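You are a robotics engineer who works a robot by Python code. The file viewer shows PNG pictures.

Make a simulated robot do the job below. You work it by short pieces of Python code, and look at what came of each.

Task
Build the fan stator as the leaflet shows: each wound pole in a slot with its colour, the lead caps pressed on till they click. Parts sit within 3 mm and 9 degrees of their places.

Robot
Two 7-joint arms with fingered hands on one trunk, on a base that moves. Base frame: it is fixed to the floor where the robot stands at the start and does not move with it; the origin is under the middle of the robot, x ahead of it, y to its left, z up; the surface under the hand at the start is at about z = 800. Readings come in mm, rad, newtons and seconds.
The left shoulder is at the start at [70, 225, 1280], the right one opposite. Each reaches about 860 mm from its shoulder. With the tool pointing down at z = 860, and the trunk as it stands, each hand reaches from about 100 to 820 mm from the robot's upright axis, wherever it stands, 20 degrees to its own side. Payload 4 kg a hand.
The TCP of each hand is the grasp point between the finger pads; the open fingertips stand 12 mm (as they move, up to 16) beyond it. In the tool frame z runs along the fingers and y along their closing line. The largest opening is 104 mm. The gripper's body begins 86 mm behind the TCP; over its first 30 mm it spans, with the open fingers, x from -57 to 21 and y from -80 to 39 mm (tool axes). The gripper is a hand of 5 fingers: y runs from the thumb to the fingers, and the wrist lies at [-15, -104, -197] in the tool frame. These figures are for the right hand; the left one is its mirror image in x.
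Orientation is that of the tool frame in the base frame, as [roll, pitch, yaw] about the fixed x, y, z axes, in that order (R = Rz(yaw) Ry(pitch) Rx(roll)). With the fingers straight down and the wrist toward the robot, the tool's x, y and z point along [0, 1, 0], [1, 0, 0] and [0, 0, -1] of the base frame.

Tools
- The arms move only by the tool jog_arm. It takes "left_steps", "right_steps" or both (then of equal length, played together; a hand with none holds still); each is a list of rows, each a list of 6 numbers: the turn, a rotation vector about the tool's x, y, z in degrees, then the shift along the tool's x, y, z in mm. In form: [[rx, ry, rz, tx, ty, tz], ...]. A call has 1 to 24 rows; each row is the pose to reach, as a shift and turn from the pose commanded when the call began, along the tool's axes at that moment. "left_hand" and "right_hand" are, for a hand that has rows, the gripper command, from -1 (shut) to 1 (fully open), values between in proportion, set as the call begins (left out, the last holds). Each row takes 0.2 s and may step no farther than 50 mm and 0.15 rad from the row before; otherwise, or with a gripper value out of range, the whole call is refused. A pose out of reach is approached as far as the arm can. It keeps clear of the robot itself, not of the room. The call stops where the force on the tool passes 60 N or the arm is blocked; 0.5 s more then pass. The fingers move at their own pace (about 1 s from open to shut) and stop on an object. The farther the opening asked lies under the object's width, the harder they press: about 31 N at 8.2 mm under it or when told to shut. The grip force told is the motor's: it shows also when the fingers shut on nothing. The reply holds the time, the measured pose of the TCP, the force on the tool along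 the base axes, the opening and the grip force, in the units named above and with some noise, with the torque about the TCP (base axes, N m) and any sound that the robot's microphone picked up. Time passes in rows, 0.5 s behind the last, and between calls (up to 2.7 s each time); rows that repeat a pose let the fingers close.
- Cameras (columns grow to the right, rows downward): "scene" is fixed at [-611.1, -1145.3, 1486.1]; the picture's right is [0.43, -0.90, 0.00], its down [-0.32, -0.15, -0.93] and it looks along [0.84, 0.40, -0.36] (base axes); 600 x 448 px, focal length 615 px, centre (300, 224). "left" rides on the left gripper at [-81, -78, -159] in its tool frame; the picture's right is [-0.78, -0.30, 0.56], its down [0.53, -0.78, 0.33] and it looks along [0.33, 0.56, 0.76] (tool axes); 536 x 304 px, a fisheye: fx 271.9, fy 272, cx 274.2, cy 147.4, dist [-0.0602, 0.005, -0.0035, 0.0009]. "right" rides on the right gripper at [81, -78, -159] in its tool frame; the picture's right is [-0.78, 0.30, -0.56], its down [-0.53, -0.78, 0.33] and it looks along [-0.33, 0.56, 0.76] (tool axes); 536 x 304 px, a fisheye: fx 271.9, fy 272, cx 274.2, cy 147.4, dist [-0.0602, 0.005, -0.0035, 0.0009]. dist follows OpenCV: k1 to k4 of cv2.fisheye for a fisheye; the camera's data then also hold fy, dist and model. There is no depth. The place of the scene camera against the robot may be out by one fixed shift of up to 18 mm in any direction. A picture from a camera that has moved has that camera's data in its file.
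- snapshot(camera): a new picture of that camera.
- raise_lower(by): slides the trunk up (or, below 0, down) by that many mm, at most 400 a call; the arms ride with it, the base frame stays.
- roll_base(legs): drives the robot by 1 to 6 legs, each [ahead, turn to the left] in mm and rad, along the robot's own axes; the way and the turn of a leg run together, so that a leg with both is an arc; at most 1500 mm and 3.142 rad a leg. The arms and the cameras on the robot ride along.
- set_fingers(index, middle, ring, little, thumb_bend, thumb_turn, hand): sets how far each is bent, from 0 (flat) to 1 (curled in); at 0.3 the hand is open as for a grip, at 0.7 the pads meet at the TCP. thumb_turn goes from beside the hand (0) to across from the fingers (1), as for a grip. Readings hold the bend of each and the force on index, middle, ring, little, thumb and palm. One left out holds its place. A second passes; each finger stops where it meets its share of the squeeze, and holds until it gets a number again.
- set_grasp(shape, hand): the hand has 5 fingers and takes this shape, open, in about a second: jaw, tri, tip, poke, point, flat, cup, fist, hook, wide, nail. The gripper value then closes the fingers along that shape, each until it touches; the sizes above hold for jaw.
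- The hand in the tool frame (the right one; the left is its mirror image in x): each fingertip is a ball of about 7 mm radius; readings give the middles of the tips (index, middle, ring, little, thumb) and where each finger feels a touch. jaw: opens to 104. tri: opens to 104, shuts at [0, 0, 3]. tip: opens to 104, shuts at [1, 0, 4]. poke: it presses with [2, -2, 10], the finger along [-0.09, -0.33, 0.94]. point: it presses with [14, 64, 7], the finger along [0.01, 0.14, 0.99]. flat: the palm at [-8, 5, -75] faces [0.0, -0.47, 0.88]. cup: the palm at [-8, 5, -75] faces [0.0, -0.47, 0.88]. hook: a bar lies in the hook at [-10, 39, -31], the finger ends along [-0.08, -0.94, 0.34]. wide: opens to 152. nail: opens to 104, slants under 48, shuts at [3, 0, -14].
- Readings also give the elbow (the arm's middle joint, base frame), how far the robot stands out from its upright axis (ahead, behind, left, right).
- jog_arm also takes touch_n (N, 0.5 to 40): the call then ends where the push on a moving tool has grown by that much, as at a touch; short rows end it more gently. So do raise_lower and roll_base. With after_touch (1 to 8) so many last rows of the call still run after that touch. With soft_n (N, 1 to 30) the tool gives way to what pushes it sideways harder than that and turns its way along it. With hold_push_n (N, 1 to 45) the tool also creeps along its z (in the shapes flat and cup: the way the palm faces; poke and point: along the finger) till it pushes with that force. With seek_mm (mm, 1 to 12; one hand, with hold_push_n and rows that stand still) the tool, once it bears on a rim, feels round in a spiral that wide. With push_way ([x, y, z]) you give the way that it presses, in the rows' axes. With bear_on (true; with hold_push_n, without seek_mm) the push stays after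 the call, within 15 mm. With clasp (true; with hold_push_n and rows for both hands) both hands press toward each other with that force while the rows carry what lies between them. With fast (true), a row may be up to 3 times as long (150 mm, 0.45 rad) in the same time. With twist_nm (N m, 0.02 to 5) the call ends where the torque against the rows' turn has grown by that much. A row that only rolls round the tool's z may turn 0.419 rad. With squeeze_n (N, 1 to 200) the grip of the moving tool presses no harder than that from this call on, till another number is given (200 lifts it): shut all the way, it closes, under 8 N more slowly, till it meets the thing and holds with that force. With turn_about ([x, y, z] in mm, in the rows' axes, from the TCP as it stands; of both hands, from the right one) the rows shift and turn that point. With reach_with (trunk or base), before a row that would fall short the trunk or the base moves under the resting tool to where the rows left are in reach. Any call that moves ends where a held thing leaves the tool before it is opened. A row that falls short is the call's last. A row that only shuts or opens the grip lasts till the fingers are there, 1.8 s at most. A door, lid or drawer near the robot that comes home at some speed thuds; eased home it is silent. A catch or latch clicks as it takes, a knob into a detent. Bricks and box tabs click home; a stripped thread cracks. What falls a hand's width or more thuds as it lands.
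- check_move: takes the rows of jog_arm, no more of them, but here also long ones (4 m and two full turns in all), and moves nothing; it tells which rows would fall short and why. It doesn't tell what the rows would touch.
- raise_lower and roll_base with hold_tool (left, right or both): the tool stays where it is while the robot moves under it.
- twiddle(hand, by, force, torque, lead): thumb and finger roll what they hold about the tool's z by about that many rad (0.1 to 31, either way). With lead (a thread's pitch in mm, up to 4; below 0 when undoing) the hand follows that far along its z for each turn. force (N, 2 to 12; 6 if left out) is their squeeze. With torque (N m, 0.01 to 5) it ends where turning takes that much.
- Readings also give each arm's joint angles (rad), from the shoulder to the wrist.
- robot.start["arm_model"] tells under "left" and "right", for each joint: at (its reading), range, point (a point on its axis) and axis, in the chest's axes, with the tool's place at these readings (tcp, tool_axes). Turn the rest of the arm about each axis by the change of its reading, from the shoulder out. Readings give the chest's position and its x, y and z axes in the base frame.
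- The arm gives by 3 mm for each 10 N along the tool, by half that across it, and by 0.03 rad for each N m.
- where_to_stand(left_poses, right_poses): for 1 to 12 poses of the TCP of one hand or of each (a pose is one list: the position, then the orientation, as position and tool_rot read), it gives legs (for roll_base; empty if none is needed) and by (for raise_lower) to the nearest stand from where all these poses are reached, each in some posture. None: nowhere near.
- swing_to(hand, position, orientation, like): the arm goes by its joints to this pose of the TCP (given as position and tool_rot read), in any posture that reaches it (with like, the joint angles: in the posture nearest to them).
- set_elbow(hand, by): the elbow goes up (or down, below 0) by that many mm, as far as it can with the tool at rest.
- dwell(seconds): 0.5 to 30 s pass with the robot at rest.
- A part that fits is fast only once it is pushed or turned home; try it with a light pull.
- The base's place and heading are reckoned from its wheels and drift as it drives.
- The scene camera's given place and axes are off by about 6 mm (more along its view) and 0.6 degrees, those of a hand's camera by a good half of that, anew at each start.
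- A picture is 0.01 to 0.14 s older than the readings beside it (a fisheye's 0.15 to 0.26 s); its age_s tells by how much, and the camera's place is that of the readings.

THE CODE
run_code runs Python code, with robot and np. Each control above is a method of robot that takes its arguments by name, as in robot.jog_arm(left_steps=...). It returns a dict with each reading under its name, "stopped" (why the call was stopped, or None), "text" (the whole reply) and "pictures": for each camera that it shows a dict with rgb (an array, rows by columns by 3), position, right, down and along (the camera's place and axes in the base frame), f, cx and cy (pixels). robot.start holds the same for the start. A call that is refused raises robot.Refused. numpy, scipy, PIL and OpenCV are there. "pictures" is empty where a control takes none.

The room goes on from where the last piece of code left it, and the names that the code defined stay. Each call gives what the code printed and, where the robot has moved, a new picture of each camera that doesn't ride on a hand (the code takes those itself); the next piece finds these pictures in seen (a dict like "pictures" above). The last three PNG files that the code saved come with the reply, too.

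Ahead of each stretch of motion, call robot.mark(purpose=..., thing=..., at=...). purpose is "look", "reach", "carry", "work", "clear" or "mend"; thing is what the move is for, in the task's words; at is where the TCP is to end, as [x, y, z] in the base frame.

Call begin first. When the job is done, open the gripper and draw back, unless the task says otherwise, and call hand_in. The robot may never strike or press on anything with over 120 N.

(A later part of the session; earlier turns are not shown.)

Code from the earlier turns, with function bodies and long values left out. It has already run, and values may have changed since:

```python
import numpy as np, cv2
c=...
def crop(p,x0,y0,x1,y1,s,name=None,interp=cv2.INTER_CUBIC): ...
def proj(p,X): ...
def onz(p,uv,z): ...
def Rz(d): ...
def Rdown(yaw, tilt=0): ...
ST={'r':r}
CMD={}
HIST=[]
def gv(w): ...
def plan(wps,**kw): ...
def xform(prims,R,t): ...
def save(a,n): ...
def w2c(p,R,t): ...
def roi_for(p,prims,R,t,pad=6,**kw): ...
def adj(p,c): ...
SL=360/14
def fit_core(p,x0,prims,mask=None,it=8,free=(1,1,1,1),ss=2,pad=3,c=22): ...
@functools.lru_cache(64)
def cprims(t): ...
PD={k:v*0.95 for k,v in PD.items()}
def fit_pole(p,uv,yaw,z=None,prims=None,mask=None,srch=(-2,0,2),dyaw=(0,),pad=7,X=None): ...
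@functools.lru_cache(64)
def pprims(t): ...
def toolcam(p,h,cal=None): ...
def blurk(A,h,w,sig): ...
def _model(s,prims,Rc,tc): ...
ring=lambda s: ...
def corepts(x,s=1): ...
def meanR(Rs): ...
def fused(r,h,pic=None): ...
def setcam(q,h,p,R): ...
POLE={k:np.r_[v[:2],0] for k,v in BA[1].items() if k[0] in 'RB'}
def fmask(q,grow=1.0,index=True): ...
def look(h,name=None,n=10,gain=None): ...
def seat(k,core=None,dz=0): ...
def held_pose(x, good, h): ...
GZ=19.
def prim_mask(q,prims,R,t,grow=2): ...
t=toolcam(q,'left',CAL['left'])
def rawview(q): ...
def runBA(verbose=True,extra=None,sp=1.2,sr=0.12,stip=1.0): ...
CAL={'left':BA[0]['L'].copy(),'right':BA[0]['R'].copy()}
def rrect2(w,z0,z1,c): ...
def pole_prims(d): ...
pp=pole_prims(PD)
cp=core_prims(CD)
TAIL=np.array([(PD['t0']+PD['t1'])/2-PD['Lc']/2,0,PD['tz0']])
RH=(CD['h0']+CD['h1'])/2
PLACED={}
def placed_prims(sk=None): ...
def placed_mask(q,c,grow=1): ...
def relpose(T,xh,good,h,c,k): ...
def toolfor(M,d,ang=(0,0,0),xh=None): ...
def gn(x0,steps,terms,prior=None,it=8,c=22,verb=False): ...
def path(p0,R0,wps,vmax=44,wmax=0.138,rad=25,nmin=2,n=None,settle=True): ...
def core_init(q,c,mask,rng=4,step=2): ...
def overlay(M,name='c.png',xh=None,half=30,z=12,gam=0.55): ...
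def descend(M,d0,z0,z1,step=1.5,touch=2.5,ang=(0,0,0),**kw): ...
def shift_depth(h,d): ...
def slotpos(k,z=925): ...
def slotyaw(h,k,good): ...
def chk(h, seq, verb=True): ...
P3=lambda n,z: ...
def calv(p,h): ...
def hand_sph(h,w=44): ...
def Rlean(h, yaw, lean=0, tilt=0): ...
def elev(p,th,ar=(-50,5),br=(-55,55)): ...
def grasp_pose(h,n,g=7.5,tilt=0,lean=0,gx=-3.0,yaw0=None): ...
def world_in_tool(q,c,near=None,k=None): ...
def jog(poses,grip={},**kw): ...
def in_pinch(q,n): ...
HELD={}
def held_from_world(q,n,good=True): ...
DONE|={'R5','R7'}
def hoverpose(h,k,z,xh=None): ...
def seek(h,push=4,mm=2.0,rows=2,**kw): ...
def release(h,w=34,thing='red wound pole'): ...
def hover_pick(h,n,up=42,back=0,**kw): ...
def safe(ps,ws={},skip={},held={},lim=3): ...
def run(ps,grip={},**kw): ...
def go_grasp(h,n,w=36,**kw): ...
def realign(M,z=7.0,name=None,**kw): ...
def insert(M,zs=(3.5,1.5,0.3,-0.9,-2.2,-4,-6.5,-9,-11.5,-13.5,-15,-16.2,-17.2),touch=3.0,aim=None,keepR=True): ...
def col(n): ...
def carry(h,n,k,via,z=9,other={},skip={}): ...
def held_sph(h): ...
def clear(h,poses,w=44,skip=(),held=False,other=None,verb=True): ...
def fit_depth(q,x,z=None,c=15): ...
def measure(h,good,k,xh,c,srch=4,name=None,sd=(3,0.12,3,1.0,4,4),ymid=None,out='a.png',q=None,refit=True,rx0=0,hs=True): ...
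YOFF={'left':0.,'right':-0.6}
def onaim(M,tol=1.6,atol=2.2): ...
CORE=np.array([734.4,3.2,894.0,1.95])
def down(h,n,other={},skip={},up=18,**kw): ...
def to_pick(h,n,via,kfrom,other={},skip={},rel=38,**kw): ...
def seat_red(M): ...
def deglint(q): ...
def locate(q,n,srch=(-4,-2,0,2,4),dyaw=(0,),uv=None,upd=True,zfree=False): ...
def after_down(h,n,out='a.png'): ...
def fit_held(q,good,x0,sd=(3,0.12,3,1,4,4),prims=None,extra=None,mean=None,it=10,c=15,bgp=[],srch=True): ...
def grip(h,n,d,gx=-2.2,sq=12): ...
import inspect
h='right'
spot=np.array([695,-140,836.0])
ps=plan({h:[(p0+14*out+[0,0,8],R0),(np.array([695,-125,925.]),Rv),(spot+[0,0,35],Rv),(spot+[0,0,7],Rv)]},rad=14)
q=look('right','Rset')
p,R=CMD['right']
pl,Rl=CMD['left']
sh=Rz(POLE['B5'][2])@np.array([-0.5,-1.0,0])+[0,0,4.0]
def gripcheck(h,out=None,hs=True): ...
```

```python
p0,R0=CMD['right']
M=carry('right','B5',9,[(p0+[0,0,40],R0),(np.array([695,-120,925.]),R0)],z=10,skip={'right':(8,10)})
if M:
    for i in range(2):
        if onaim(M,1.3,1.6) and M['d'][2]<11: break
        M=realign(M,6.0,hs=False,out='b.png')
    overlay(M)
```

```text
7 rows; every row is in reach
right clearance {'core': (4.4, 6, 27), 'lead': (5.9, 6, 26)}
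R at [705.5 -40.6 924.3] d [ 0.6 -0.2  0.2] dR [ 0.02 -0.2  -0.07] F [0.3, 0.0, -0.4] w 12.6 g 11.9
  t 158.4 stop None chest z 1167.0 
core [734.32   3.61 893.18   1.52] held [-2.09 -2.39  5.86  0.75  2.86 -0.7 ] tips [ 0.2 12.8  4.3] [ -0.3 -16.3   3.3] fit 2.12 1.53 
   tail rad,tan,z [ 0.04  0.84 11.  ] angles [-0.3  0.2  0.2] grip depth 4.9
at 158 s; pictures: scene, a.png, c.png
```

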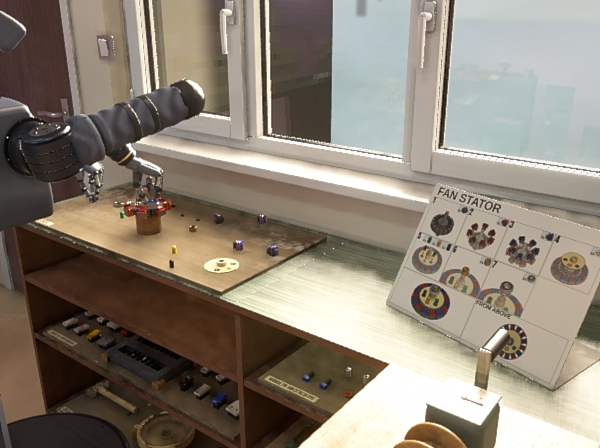

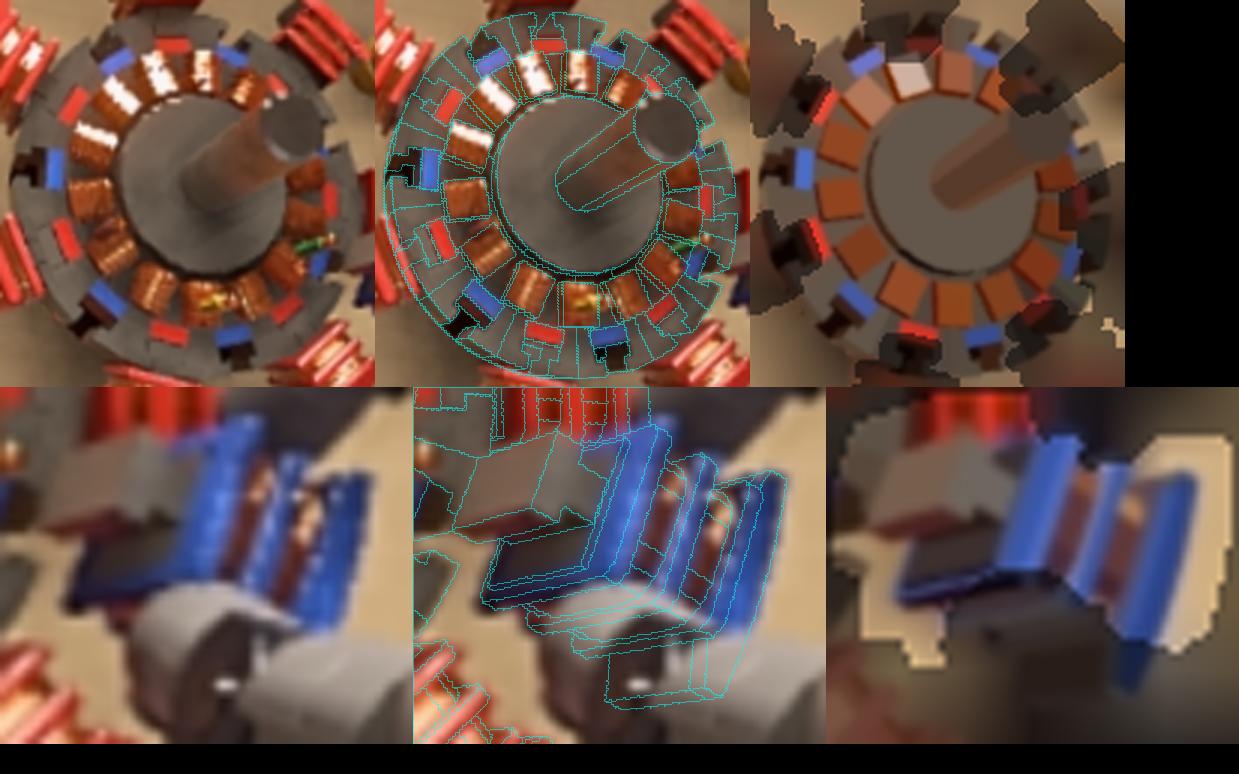

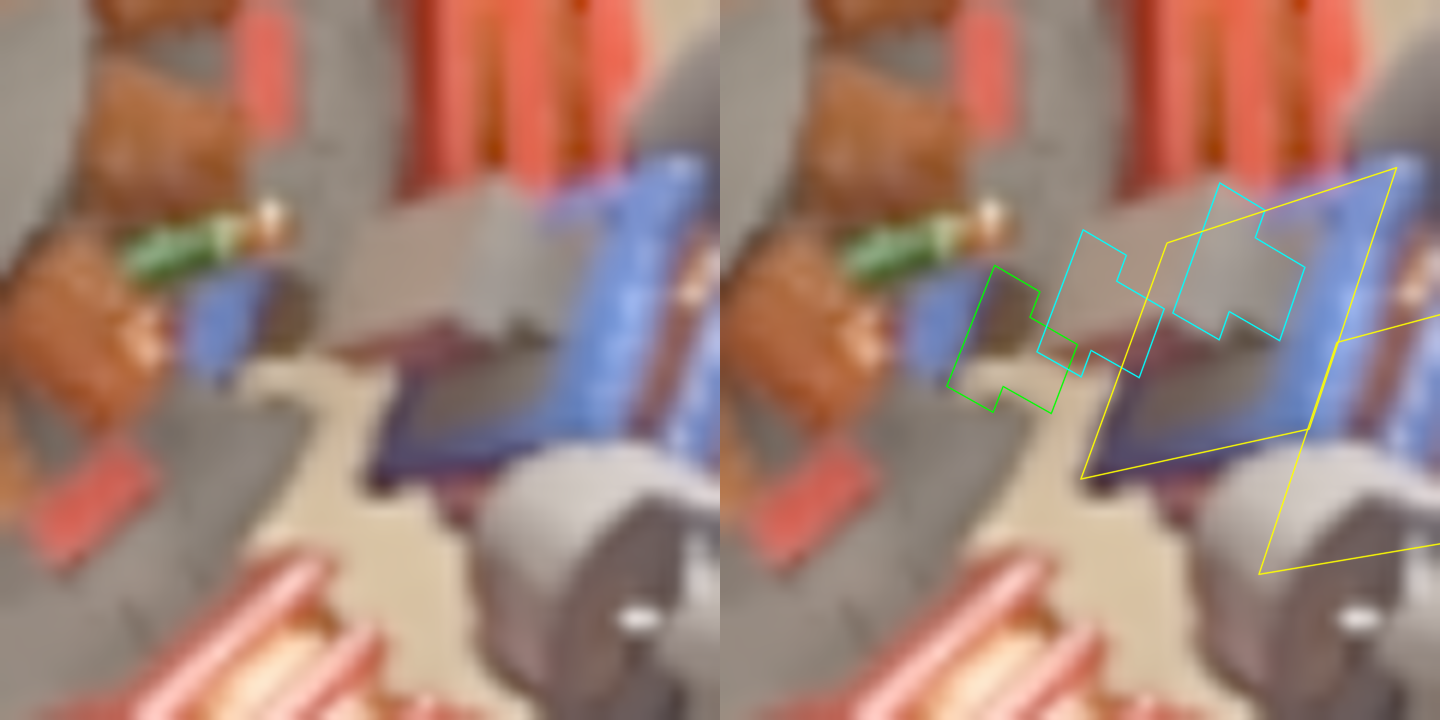

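```python
r,z=insert(M,zs=(6,3.5,1.5,0.3,-0.9,-2.2,-3.5,-4.7,-6,-7),touch=4.0)
M=measure('right',True,9,M['xh'],M['c'],srch=2,rx0=M['xh'][3],hs=False); overlay(M)
print({k:v for k,v in r.items() if 'touch' in k or 'finger' in k})
```

```text
R at [704.9 -41.1 912.6] d [-0.2 -0.5  6.4] dR [ 0.08 -0.21  0.1 ] F [-0.3, 0.8, 1.2] w 12.6 g 12.0
  t 160.6 stop stopped in row 8 (right hand): the force on the tool changed by as much as was asked; the commanded pose now l chest z 1167.0 
  tail z about -0.6 torque [-0.04, -0.01, 0.0] tips [0.2, 12.8, 4.3] [-0.3, -16.3, 3.3]
core [734.24   3.7  896.71   1.61] held [-2.13 -2.37  5.82  0.59  2.04 -0.62] tips [ 0.2 12.8  4.3] [ -0.3 -16.3   3.3] fit 2.29 1.58 
   tail rad,tan,z [ 1.    0.98 -4.3 ] angles [-0.  -0.5  0.2] grip depth 4.9
{'left_finger forces': [11.9, 0.0, 0.0, 0.0, 12.0, 0.0], 'left_fingertips': [[-1.1, 12.8, 4.0], [7.9, -1.8, -59.2], [25.3, -4.6, -65.0], [37.7, -4.4, -70.1], [-0.9, -15.8, 1.8]], 'left_touch': [[-0.3, 9.1, 3.7], None, None, None, [-0.8, -11.6, 1.8]], 'right_finger forces': [13.1, 0.0, 0.0, 0.1, 12.2, 0.0], 'right_fingertips': [[0.2, 12.8, 4.3], [-7.3, -2.4, -58.8], [-25.3, -5.3, -64.6], [-35.6, -5.7, -70.9], [-0.3, -16.3, 3.3]], 'right_touch': [[1.0, 8.3, 5.9], None, None, None, [0.4, -11.3, 3.1]]}
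at 161 s; pictures: scene, a.png, c.png
```

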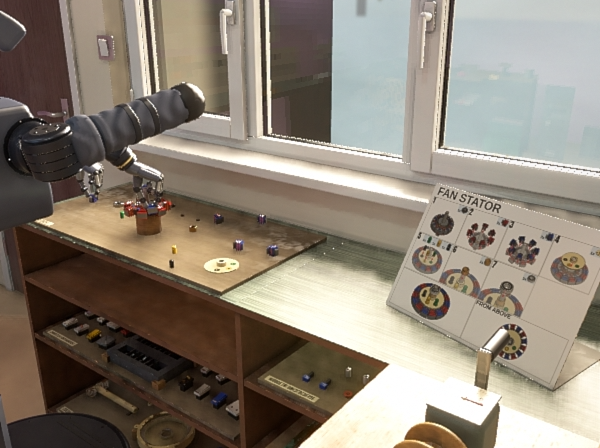

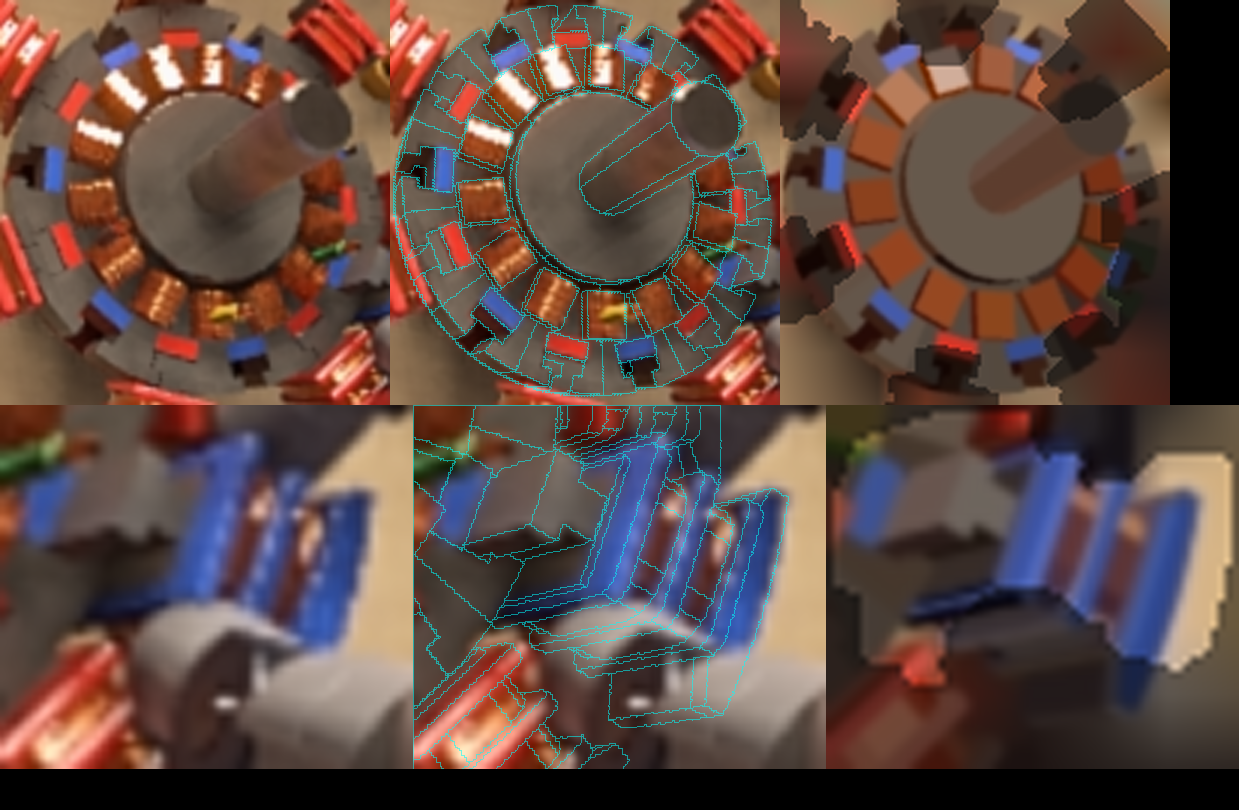

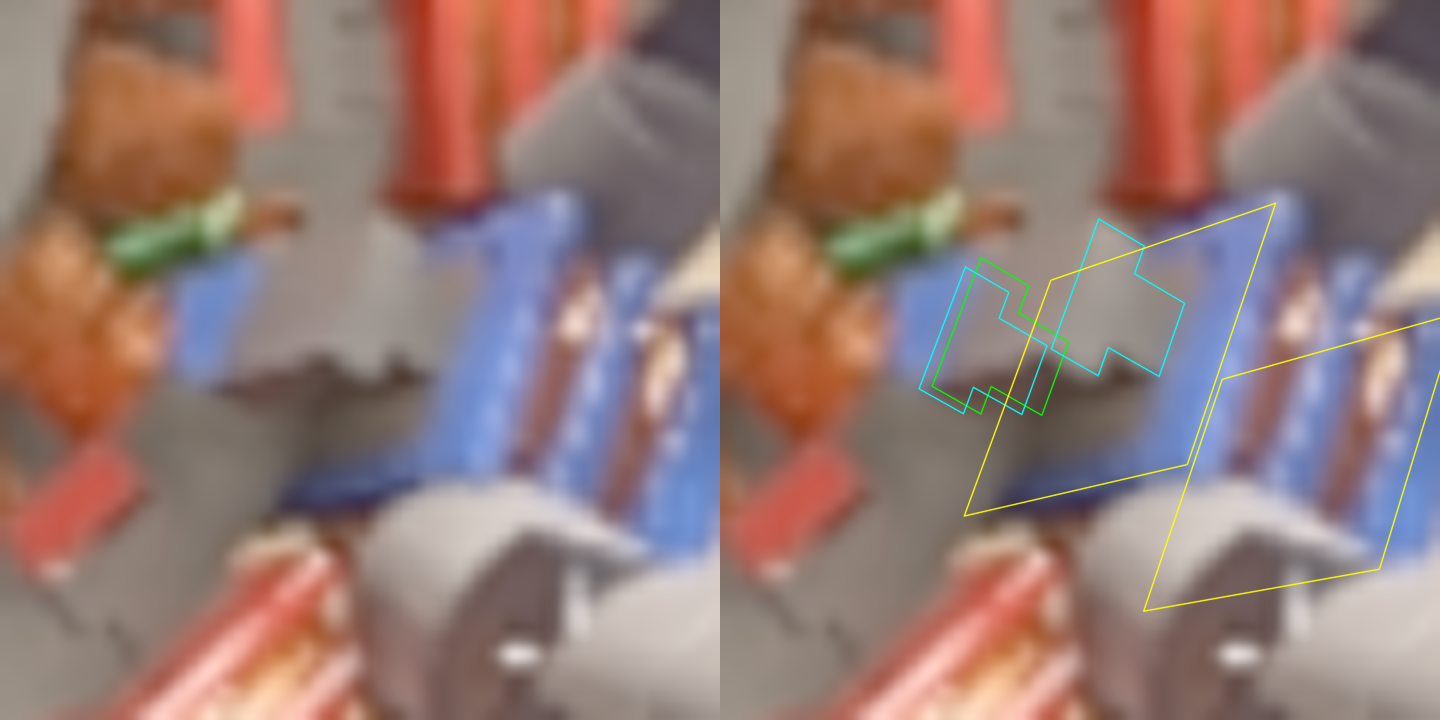

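```python
s=robot.snapshot(camera='right'); print(s['text'][:1500])
M2=measure('right',True,9,M['xh'],M['c'],srch=2,rx0=M['xh'][3],hs=False); overlay(M2)
print(r['stopped'])
```

```text
taken
core [734.18   3.8  897.11   1.6 ] held [-2.08 -2.42  5.73  0.55  2.24 -0.66] tips [ 0.2 12.8  4.3] [ -0.3 -16.3   3.3] fit 2.2 1.56 
   tail rad,tan,z [ 0.94  1.04 -4.56] angles [ 0.  -0.3  0.2] grip depth 5.0
stopped in row 8 (right hand): the force on the tool changed by as much as was asked; the commanded pose now lies on the row's line, as far along as the tool got
at 161 s; pictures: a.png, c.png
```

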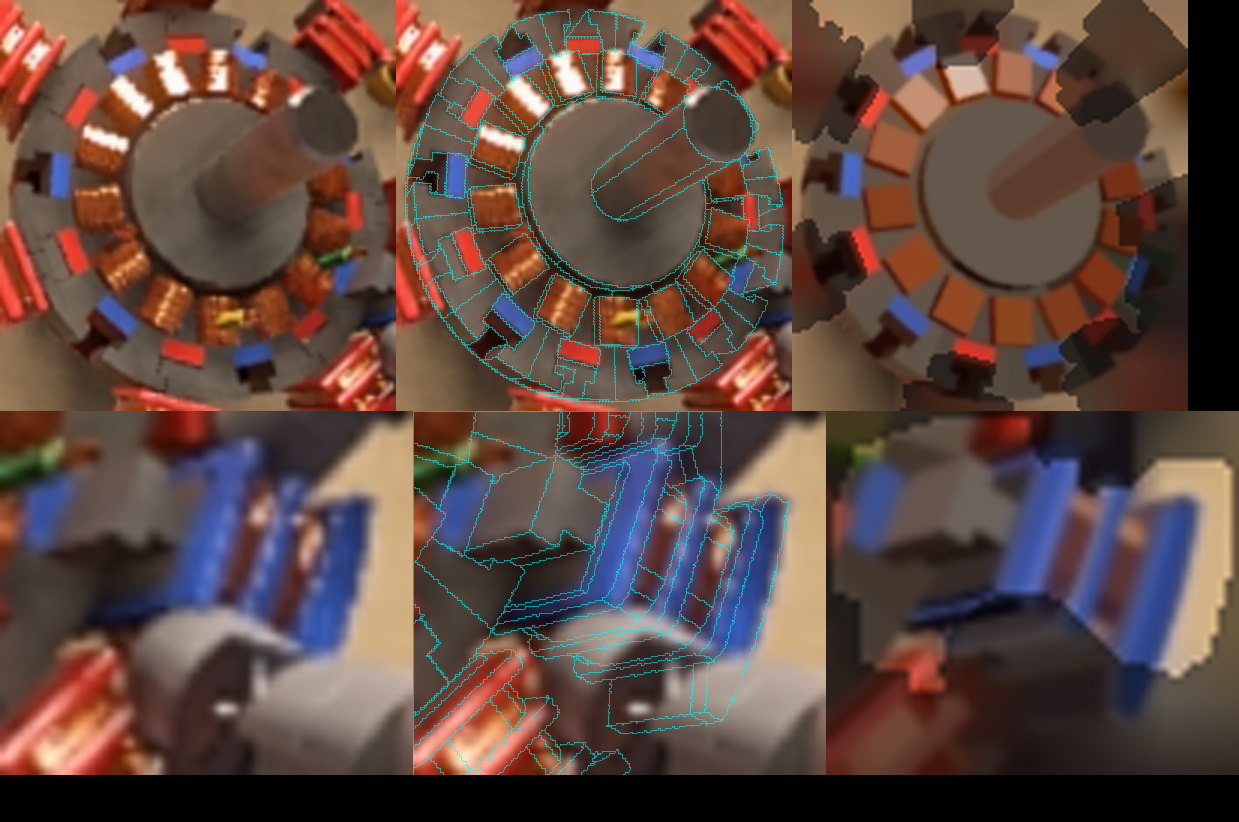

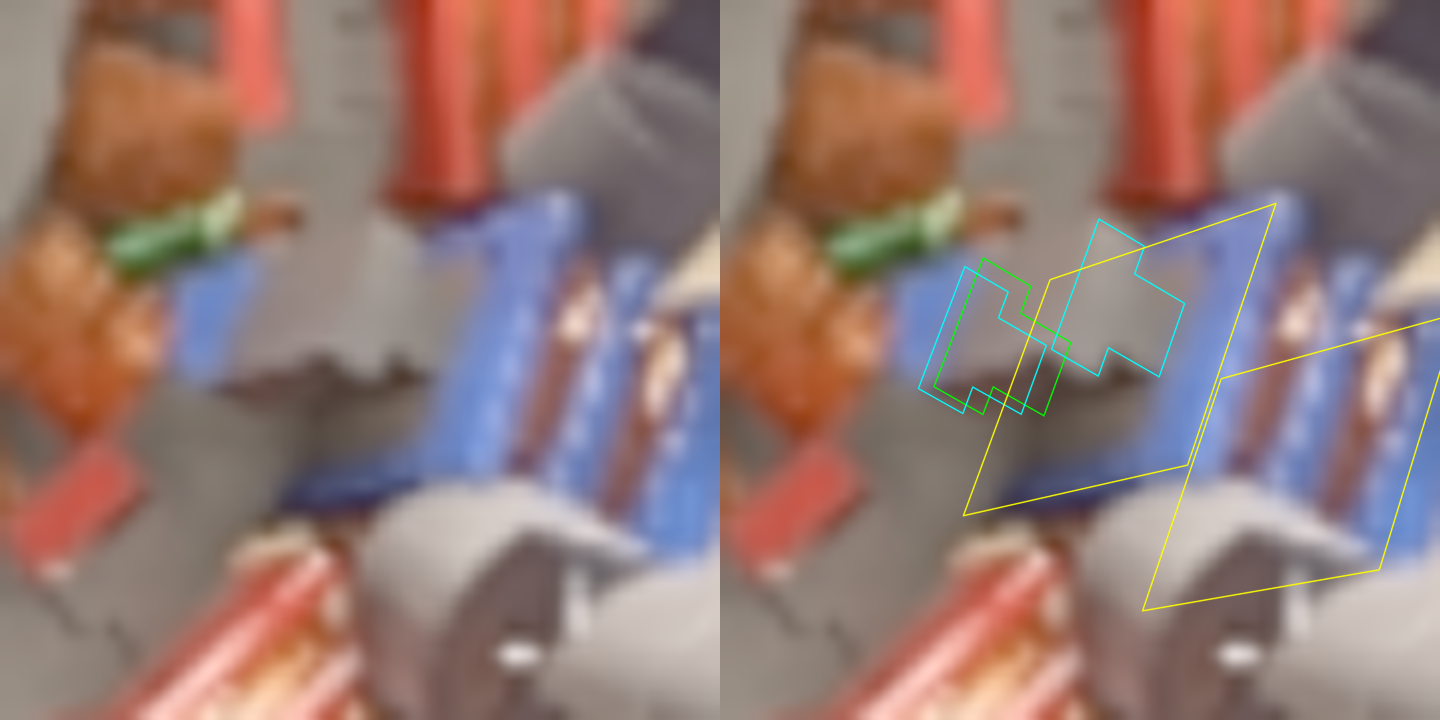

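```python
r=robot.dwell(seconds=0.5); ST['r']=r
print(fused(r,'right')[0],r['right_position'],r.get('right_mean force'),r['right_contact_force'],r['right_touch'],r['right_finger forces'],r['left_fingertips'],r['left_touch'],r['left_width'])
M2=measure('right',True,9,M['xh'],M['c'],srch=2,rx0=M['xh'][3],hs=False); overlay(M2)
```

```text
[704.90735046 -41.1185187  912.60477899] [705.1, -41.4, 912.5] [-0.45, -0.08, 0.87] [0.4, 0.8, 1.7] [[1.0, 9.2, 5.9], None, None, None, [0.0, -10.8, 2.1]] [13.1, 0.1, 0.0, 0.0, 12.1, 0.0] [[-1.1, 12.8, 4.0], [7.9, -1.8, -59.2], [25.3, -4.6, -65.0], [37.7, -4.4, -70.1], [-0.9, -15.8, 1.8]] [[-1.4, 9.0, 4.2], None, None, None, [-0.7, -10.8, 2.6]] 15.7
core [734.2    3.67 896.85   1.6 ] held [-2.07 -2.41  5.72  0.61  2.2  -0.66] tips [ 0.2 12.8  4.3] [ -0.3 -16.3   3.3] fit 2.23 1.58 
   tail rad,tan,z [ 0.9   0.87 -4.31] angles [-0.  -0.3  0.2] grip depth 5.0
at 161 s; pictures: scene, a.png, c.png
```

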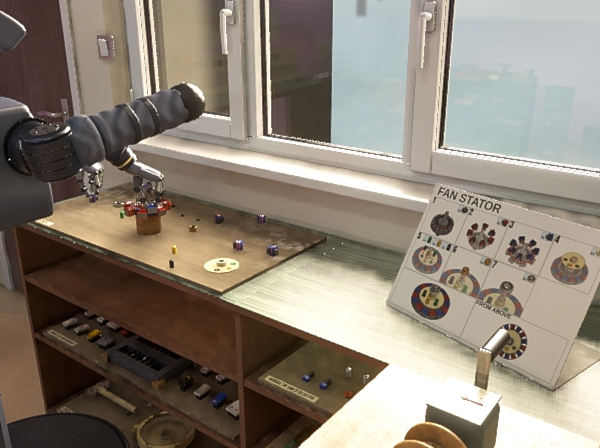

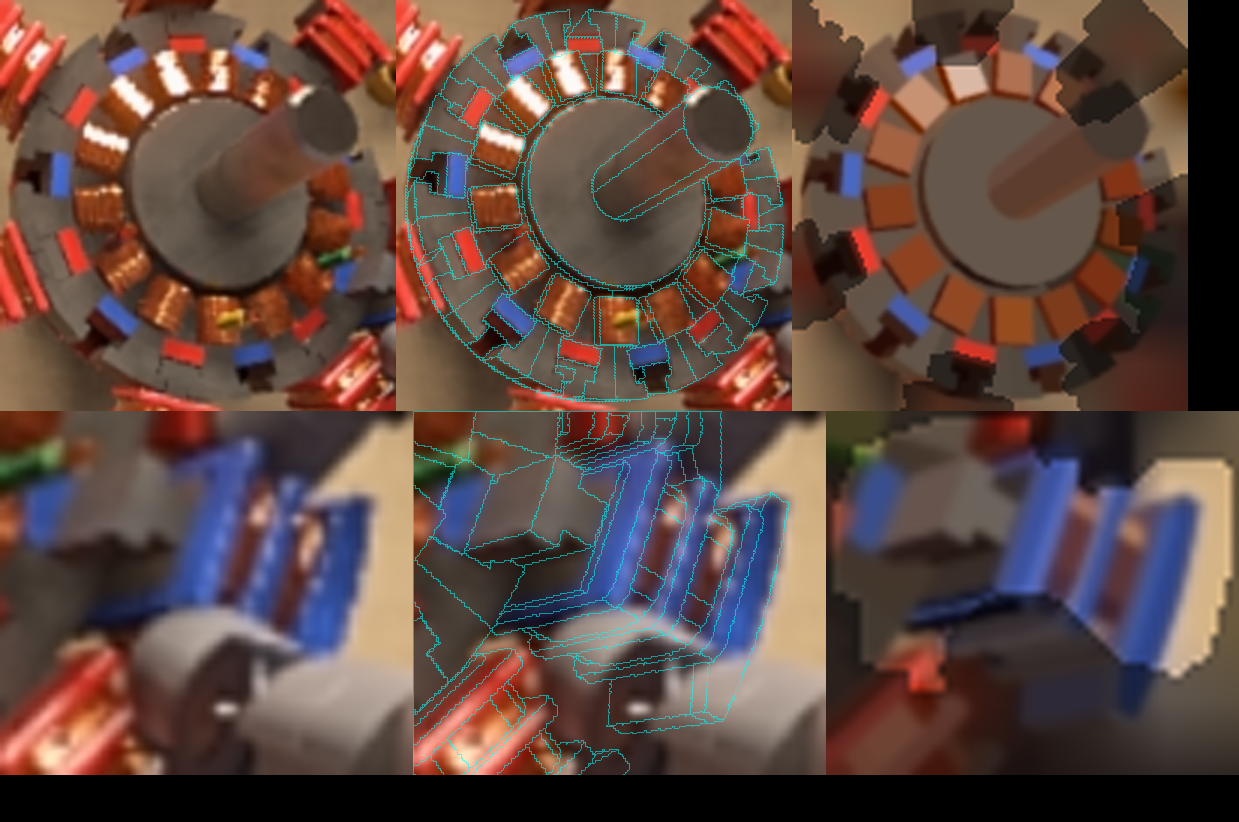

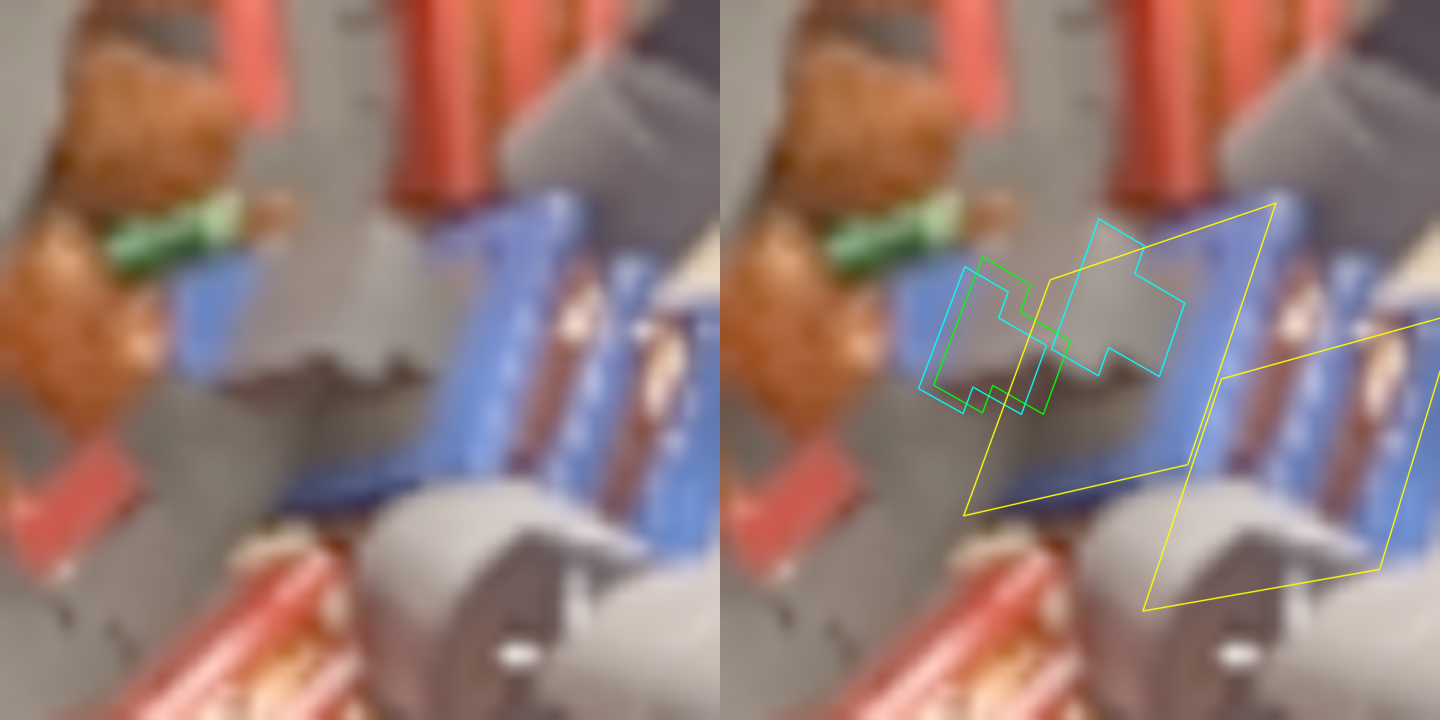

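```python
for e in HIST[-9:]:
    rr=e[-1]; hh=e[0]
    if hh=='right': print(rr['time'],rr['right_position'],rr['right_finger forces'],rr['right_touch'],rr['right_ft_torque'],rr['right_contact_force'])
print(r['right_ft_torque'],[k for k in r if 'mean' in k]); print(r['text'][:1200])
q=M2['q']; c=M2['c']; t=toolcam(q,'right',CAL['right'])
base=fmask(q)*prim_mask(t,pp,*held_pose(M2['xh'],True,'right'),grow=2)*placed_mask(q,c)
for z in (892,893,894,895,896,897,898):
    c0=c.copy(); c0[:3]=onz(q,proj(q,c[:3]),z); cc,f,rc,C=fit_core(q,c0,cp,mask=base,free=(1,1,0,1),c=18); print(z,cc.round(2),round(f/rc.m.sum(),3),relpose(q['T'],M2['xh'],True,'right',cc,9)[0].round(2))
```

```text
151.0 [695.0, -140.0, 842.8] [11.6, 0.1, 0.0, 0.1, 11.5, 0.0] [[0.1, 7.8, 3.7], None, None, None, [1.5, -10.5, 3.3]] [0.01, 0.0, -0.02] [0.4, -0.6, -0.4]
152.8 [695.5, -140.0, 835.3] [12.0, 0.0, 0.0, 0.1, 11.9, 0.0] [[0.5, 8.0, 3.8], None, None, None, [1.1, -10.6, 2.7]] [0.0, -0.03, -0.01] [0.6, 0.8, 0.4]
Traceback (most recent call last):
  File "code95", line 3, in <module>
    if hh=='right': print(rr['time'],rr['right_position'],rr['right_finger forces'],rr['right_touch'],rr['right_ft_torque'],rr['right_contact_force'])
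                                                                                    ~~^^^^^^^^^^^^^^^
KeyError: 'right_touch'
at 161 s; pictures: none, as the robot has not moved
```

```python
for e in HIST[-9:]:
    rr=e[-1]; hh=e[0]
    if hh=='right': print(rr['time'],rr['right_position'],rr['right_finger forces'],rr.get('right_touch'),rr['right_ft_torque'],rr['right_contact_force'])
print(r['right_ft_torque'],[k for k in r if 'mean' in k]); print(r['text'][:1200])
q=M2['q']; c=M2['c']; t=toolcam(q,'right',CAL['right'])
base=fmask(q)*prim_mask(t,pp,*held_pose(M2['xh'],True,'right'),grow=2)*placed_mask(q,c)
for z in (892,893,894,895,896,897,898):
    c0=c.copy(); c0[:3]=onz(q,proj(q,c[:3]),z); cc,f,rc,C=fit_core(q,c0,cp,mask=base,free=(1,1,0,1),c=18); print(z,cc.round(2),round(f/rc.m.sum(),3),relpose(q['T'],M2['xh'],True,'right',cc,9)[0].round(2))
```

```text
151.0 [695.0, -140.0, 842.8] [11.6, 0.1, 0.0, 0.1, 11.5, 0.0] [[0.1, 7.8, 3.7], None, None, None, [1.5, -10.5, 3.3]] [0.01, 0.0, -0.02] [0.4, -0.6, -0.4]
152.8 [695.5, -140.0, 835.3] [12.0, 0.0, 0.0, 0.1, 11.9, 0.0] [[0.5, 8.0, 3.8], None, None, None, [1.1, -10.6, 2.7]] [0.0, -0.03, -0.01] [0.6, 0.8, 0.4]
154.3 [695.5, -139.9, 835.1] [0.0, 0.1, 0.0, 0.0, 0.0, 0.1] None [0.02, 0.01, 0.01] [0.6, 0.7, 0.5]
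154.9 [695.4, -139.4, 839.1] [0.0, 0.0, 0.0, 0.1, 0.0, 0.0] None [0.04, -0.02, -0.01] [0.3, -0.2, 0.4]
156.8 [695.5, -138.8, 839.1] [11.3, 0.1, 0.0, 0.0, 11.3, 0.1] [[0.9, 9.5, 3.3], None, None, None, [0.0, -10.6, 2.9]] [-0.03, -0.02, -0.01] [-0.9, -0.6, 0.0]
158.4 [705.7, -40.3, 924.0] [11.3, 0.0, 0.0, 0.0, 11.2, 0.0] [[1.0, 9.4, 4.3], None, None, None, [0.0, -11.1, 3.3]] [-0.02, -0.01, 0.01] [0.3, 0.0, -0.4]
160.6 [705.1, -41.4, 912.5] [13.1, 0.0, 0.0, 0.1, 12.2, 0.0] [[1.0, 8.3, 5.9], None, None, None, [0.4, -11.3, 3.1]] [-0.04, -0.01, 0.0] [-0.3, 0.8, 1.2]
[0.0, 0.03, 0.0] ['left_mean force', 'right_mean force']
time: 161.1
left_position: [868.7, 350.5, 840.1]
left_tool_rot: [-3.141, 0.001, 0.261]
left_contact_force: [-0.5, 0.5, -0.7]
left_mean force: [0.17, 0.31, 0.34]
left_ft_torque: [0.02, 0.02, 0.01]
left_width: 15.7
left_grip_force: 12.7
left_shape: tip
left_bend: [0.65, 1.0, 1.0, 1.0, 0.63, 1.0]
left_finger forces: [11.9, 0.1, 0.0, 0.1, 12.0, 0.1]
left_fingertips: [[-1.1, 12.8, 4.0], [7.9, -1.8, -59.2], [25.3, -4.6, -65.0], [37.7, -4.4, -70.1], [-0.9, -15.8, 1.8]]
left_touch: [[-1.4, 9.0, 4.2], -, -, -, [-0.7, -10.8, 2.6]]
left_joint angles: [1.325, 1.15, -1.627, 1.372, 2.147, -0.935, -1.18]
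left_elbow: [577.6, 554.8, 1126.9]
right_position: [705.1, -41.4, 912.5]
right_tool_rot: [3.133, 0.043, 0.918]
right_contact_force: [0.4, 0.8, 1.7]
right_mean force: [-0.45, -0.08, 0.87]
right_ft_torque: [0.0, 0.03, 0.0]
right_width: 12.6
right_grip_force: 12.0
right_shape: tip
right_bend: [0.65, 1.0, 1.0, 1.0, 0.64, 1.0]
right_finger forces: [13.1, 0.1, 0.0, 0.0, 12.1, 0.0]
right_fingertips: [[0.2, 12.8, 4.3], [-7.3, -2.4, -58.8], [-25.3, -5.3, -64.6], [-35.6, -5.7, -70.9], [-0.3, -16.3, 3.3]]
right_touch: [[1.0, 9.2, 5.9], -, -, -, [0.0, -10.8, 2.1]]
right_joint angles: [1.798, 0.244, -1.979, 2
892 [735.1    2.23 892.     1.51] 2.692 [ 0.29 -0.65  0.54]
893 [734.96   2.45 893.     1.5 ] 2.585 [ 0.37 -0.4  -0.46]
894 [734.8    2.75 894.     1.45] 2.499 [ 0.52 -0.06 -1.46]
895 [734.58   3.04 895.     1.53] 2.336 [ 0.61  0.24 -2.46]
896 [734.39   3.35 896.     1.57] 2.267 [ 0.75  0.54 -3.46]
897 [734.18   3.71 897.     1.57] 2.229 [ 0.91  0.93 -4.46]
898 [733.95   4.07 898.     1.57] 2.236 [ 1.06  1.33 -5.46]
at 161 s; pictures: none, as the robot has not moved
```

```python
M=M2
def pole_z(h,k,c=None,q=None,out='c.png',zs=np.arange(-17,1,1.0)):
    q=q or look(h); c=CORE if c is None else c; m0=fmask(q,0.6)
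    A=Rz(c[3]+k*SL); mk=lambda c,z:c[:3]+Rz(c[3]+k*SL)@(np.array([RH,0,z])-TAIL)
    base=fmask(q)*prim_mask(q,pp,A,mk(c,-16),grow=3)*prim_mask(q,pp,A,mk(c,-4),grow=3)
    c=core_init(q,c,base*placed_mask(q,c,3),2,2); c,f,rc,C=fit_core(q,np.array(c,float),cp,mask=base*placed_mask(q,c),it=8,c=18); A=Rz(c[3]+k*SL)
    bg=xform(cp,Rz(c[3]),c[:3])
    for kk in PLACED:
        if kk!=k and min((kk-k)%14,(k-kk)%14)<=2: a=Rz(c[3]+kk*SL); bg+=xform(pp,a,c[:3]+a@(np.array([RH,0,-16])-TAIL))
    roi=roi_for(q,xform(pp,A,mk(c,-16))+xform(pp,A,mk(c,-2)),np.eye(3),np.zeros(3),pad=3,mask=m0*deglint(q)[1],ss=3); I3=w2c(q,np.eye(3),np.zeros(3)); res=[]
    return q,c
robot.mark(purpose='work',thing='blue wound pole',at=CMD['right'][0].round(1).tolist())
r=jog({'right':[CMD['right']]},grip={'right':gv(23)})
print(r['right_finger forces'],r.get('right_touch'),r['right_fingertips'])
q=look('right','Rrel'); ctr=proj(q,slotpos(9,899)).astype(int); crop(dict(rgb=255*(np.clip(q['rgb'],0,255)/255)**.6),ctr[0]-45,ctr[1]-40,ctr[0]+45,ctr[1]+40,10,'c.png');
```

```text
R at [704.8 -41.4 912.5] d [ 0.2 -0.3 -0. ] dR [ 0.02  0.12 -0.09] F [-0.09, -0.32, 1.05] w 23.3 g 0.0
  t 162.5 stop None chest z 1167.0 
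[0.1, 0.0, 0.0, 0.0, 0.5, 0.0] [None, None, None, None, [3.7, -25.4, 12.5]] [[0.5, 18.3, 3.9], [-7.3, -2.4, -58.8], [-25.3, -5.3, -64.6], [-35.6, -5.7, -70.9], [-0.1, -21.9, 3.5]]
at 163 s; pictures: scene, c.png
```

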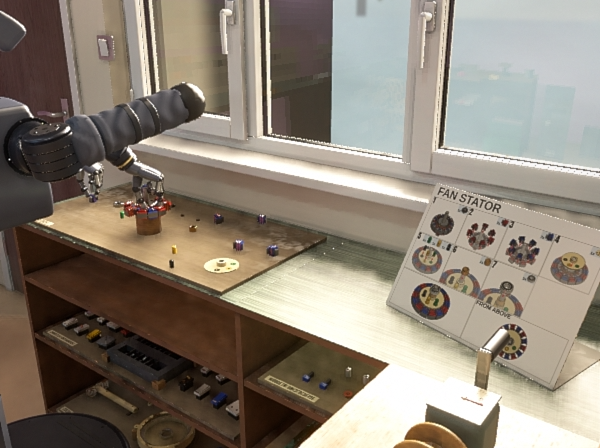

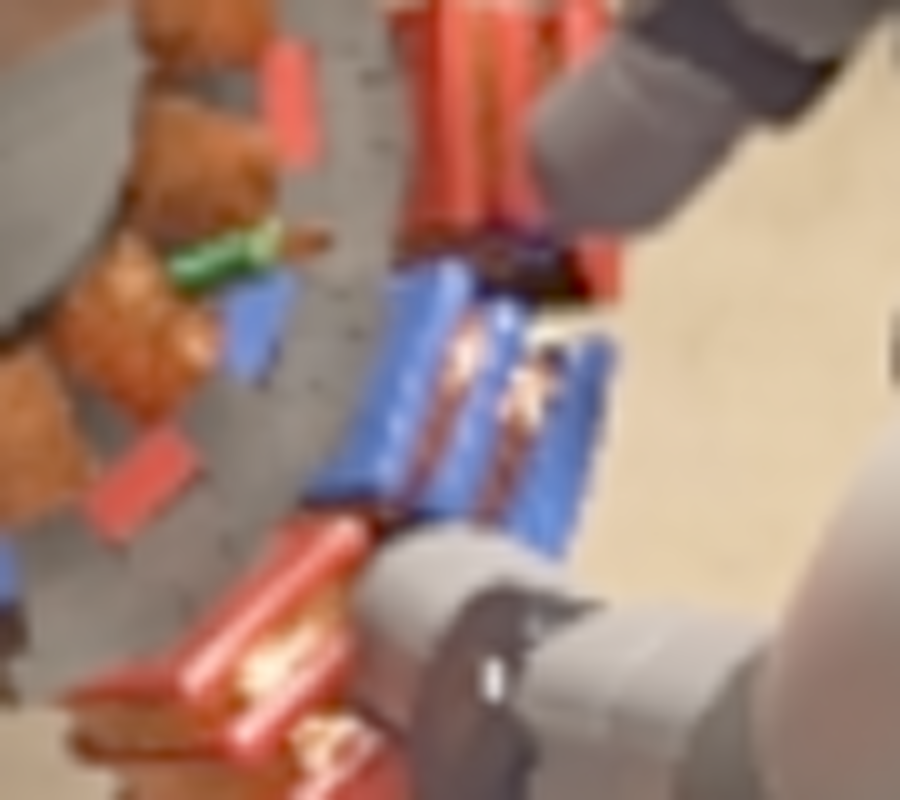

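```python
PLACED[9]=0.
def leave(h,k,up=36):
    p0,R0=CMD[h]; return [(p0+3*(Rz(CORE[3]+k*SL)@[1,0,0])+[0,0,up],R0)]
def lineup(M):
    for i in range(2):
        if onaim(M,1.3,1.6) and M['d'][2]<12: break
        M=realign(M,6.0,hs=False,out='b.png')
    overlay(M); return M
def lower_blue(M):
    h=M['h']; r,z=insert(M,zs=(6,3.5,1.5,0.3,-0.9,-2.2,-3.5,-4.7,-6,-7.2,-8.5),touch=4.0)
    M=measure(h,True,M['k'],M['xh'],M['c'],srch=2,rx0=M['xh'][3],hs=False); overlay(M)
    print('  fingers',r[h+'_finger forces'],r.get(h+'_touch')); return M
def drop(h,k,w=24):
    robot.mark(purpose='work',thing='blue wound pole',at=CMD[h][0].round(1).tolist())
    r=jog({h:[CMD[h]]},grip={h:gv(w)}); q=look(h); ctr=proj(q,slotpos(k,899)).astype(int)
    crop(dict(rgb=255*(np.clip(q['rgb'],0,255)/255)**.6),ctr[0]-45,ctr[1]-40,ctr[0]+45,ctr[1]+40,8,'b.png'); return q
GB={'right':3.3,'left':5.2}
a=gripcheck('left','b.png',hs=False)
p0,R0=CMD['left']; hr=hover_pick('right','B3',gx=-2.2,g=GB['right'])
wr=leave('right',9)+[(np.array([790,-110,950.]),Rdown(-33)),hr]
via=[(p0+[0,0,40],R0),(np.array([810,210,950.]),Rdown(-45))]
hv=hoverpose('left',3,10); out=Rz(CORE[3]+3*SL)@[1,0,0]
ps=plan({'left':via+[(hv[0]+8*out+[0,0,18],hv[1]),hv],'right':wr},rad=14); print(safe(ps,held={'left':True},skip={'left':(2,4),'right':(8,9,10)}))
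```

```text
left held [ 2.26 -1.51  8.15 -0.07 -2.33  2.48] tips [-1.1 12.8  4. ] [ -0.9 -15.8   1.8] depth 1.7 fit 0.83
12 rows; every row is in reach
left clearance {'core': (4.4, 11, 27), 'lead': (13.0, 11, 24)}
right clearance {}
True
at 163 s; pictures: scene, b.png
```

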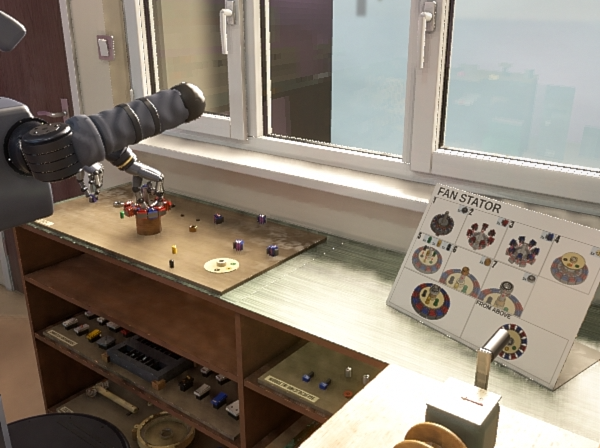

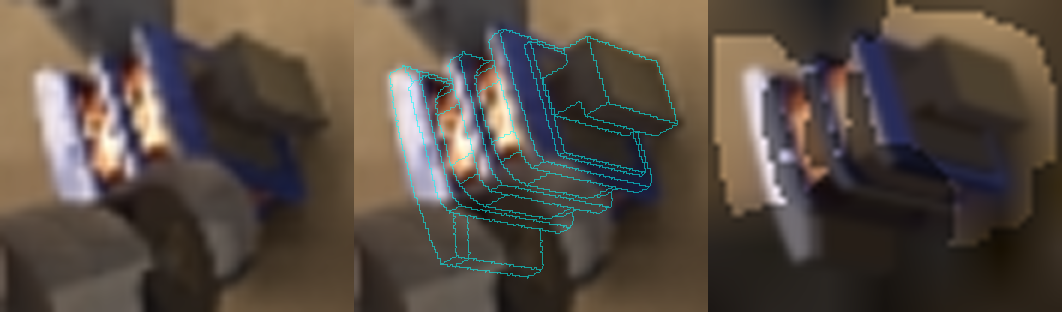

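```python
robot.mark(purpose='carry',thing='blue wound pole',at=hv[0].round(1).tolist())
r=run(ps,grip={'right':gv(36)})
if r['left_width']>9:
    M=measure('left',True,3,HELD['left'],CORE,name='LhB1',srch=4,sd=(3,.12,3,2,4,4),rx0=HELD['left'][3])
    M=lineup(M)
q=look('right','RpB3'); roi=locate(q,'B3'); save(roi.view(6),'b.png')
```

```text
L at [747.3  53.6 927.2] d [ 1.4 -0.9  0.8] dR [-0.1  -0.12 -0.04] F [-0.2, -0.2, -1.0] w 15.7 g 11.8
R at [ 880.6 -143.   881.4] d [-0.1  0.7 -0.7] dR [ 0.17  0.22 -0.21] F [0.1, 0.3, -0.3] w 38.0 g 0.1
  t 165.4 stop None chest z 1166.6 
core [732.42   2.91 893.46   1.93] held [ 2.19 -1.52  9.39  1.93 -2.19  1.4 ] tips [-1.1 12.8  4. ] [ -0.9 -15.8   1.8] fit 2.26 0.91 
   tail rad,tan,z [ 0.5  -2.07  9.52] angles [ 1.9 -0.   1.1] grip depth 0.5
L at [745.4  54.3 923.5] d [ 0.9 -0.3  0.4] dR [0.18 0.18 0.14] F [0.4, 0.2, -1.1] w 15.7 g 12.3
  t 166.1 stop None chest z 1166.5 
core [732.89   3.28 893.74   1.59] held [ 2.06 -1.57  9.21  2.64 -2.17  1.47] tips [-1.1 12.8  4. ] [ -0.9 -15.8   1.8] fit 2.37 1.07 
   tail rad,tan,z [ 0.2  -0.02  5.97] angles [ 0.9 -0.1  0.4] grip depth 0.6
B3 [ 878.6 -145.2 -120.5] moved [ 0.1 -0.9 -0.6] fit 0.49
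at 166 s; pictures: scene, a.png, c.png, b.png
```

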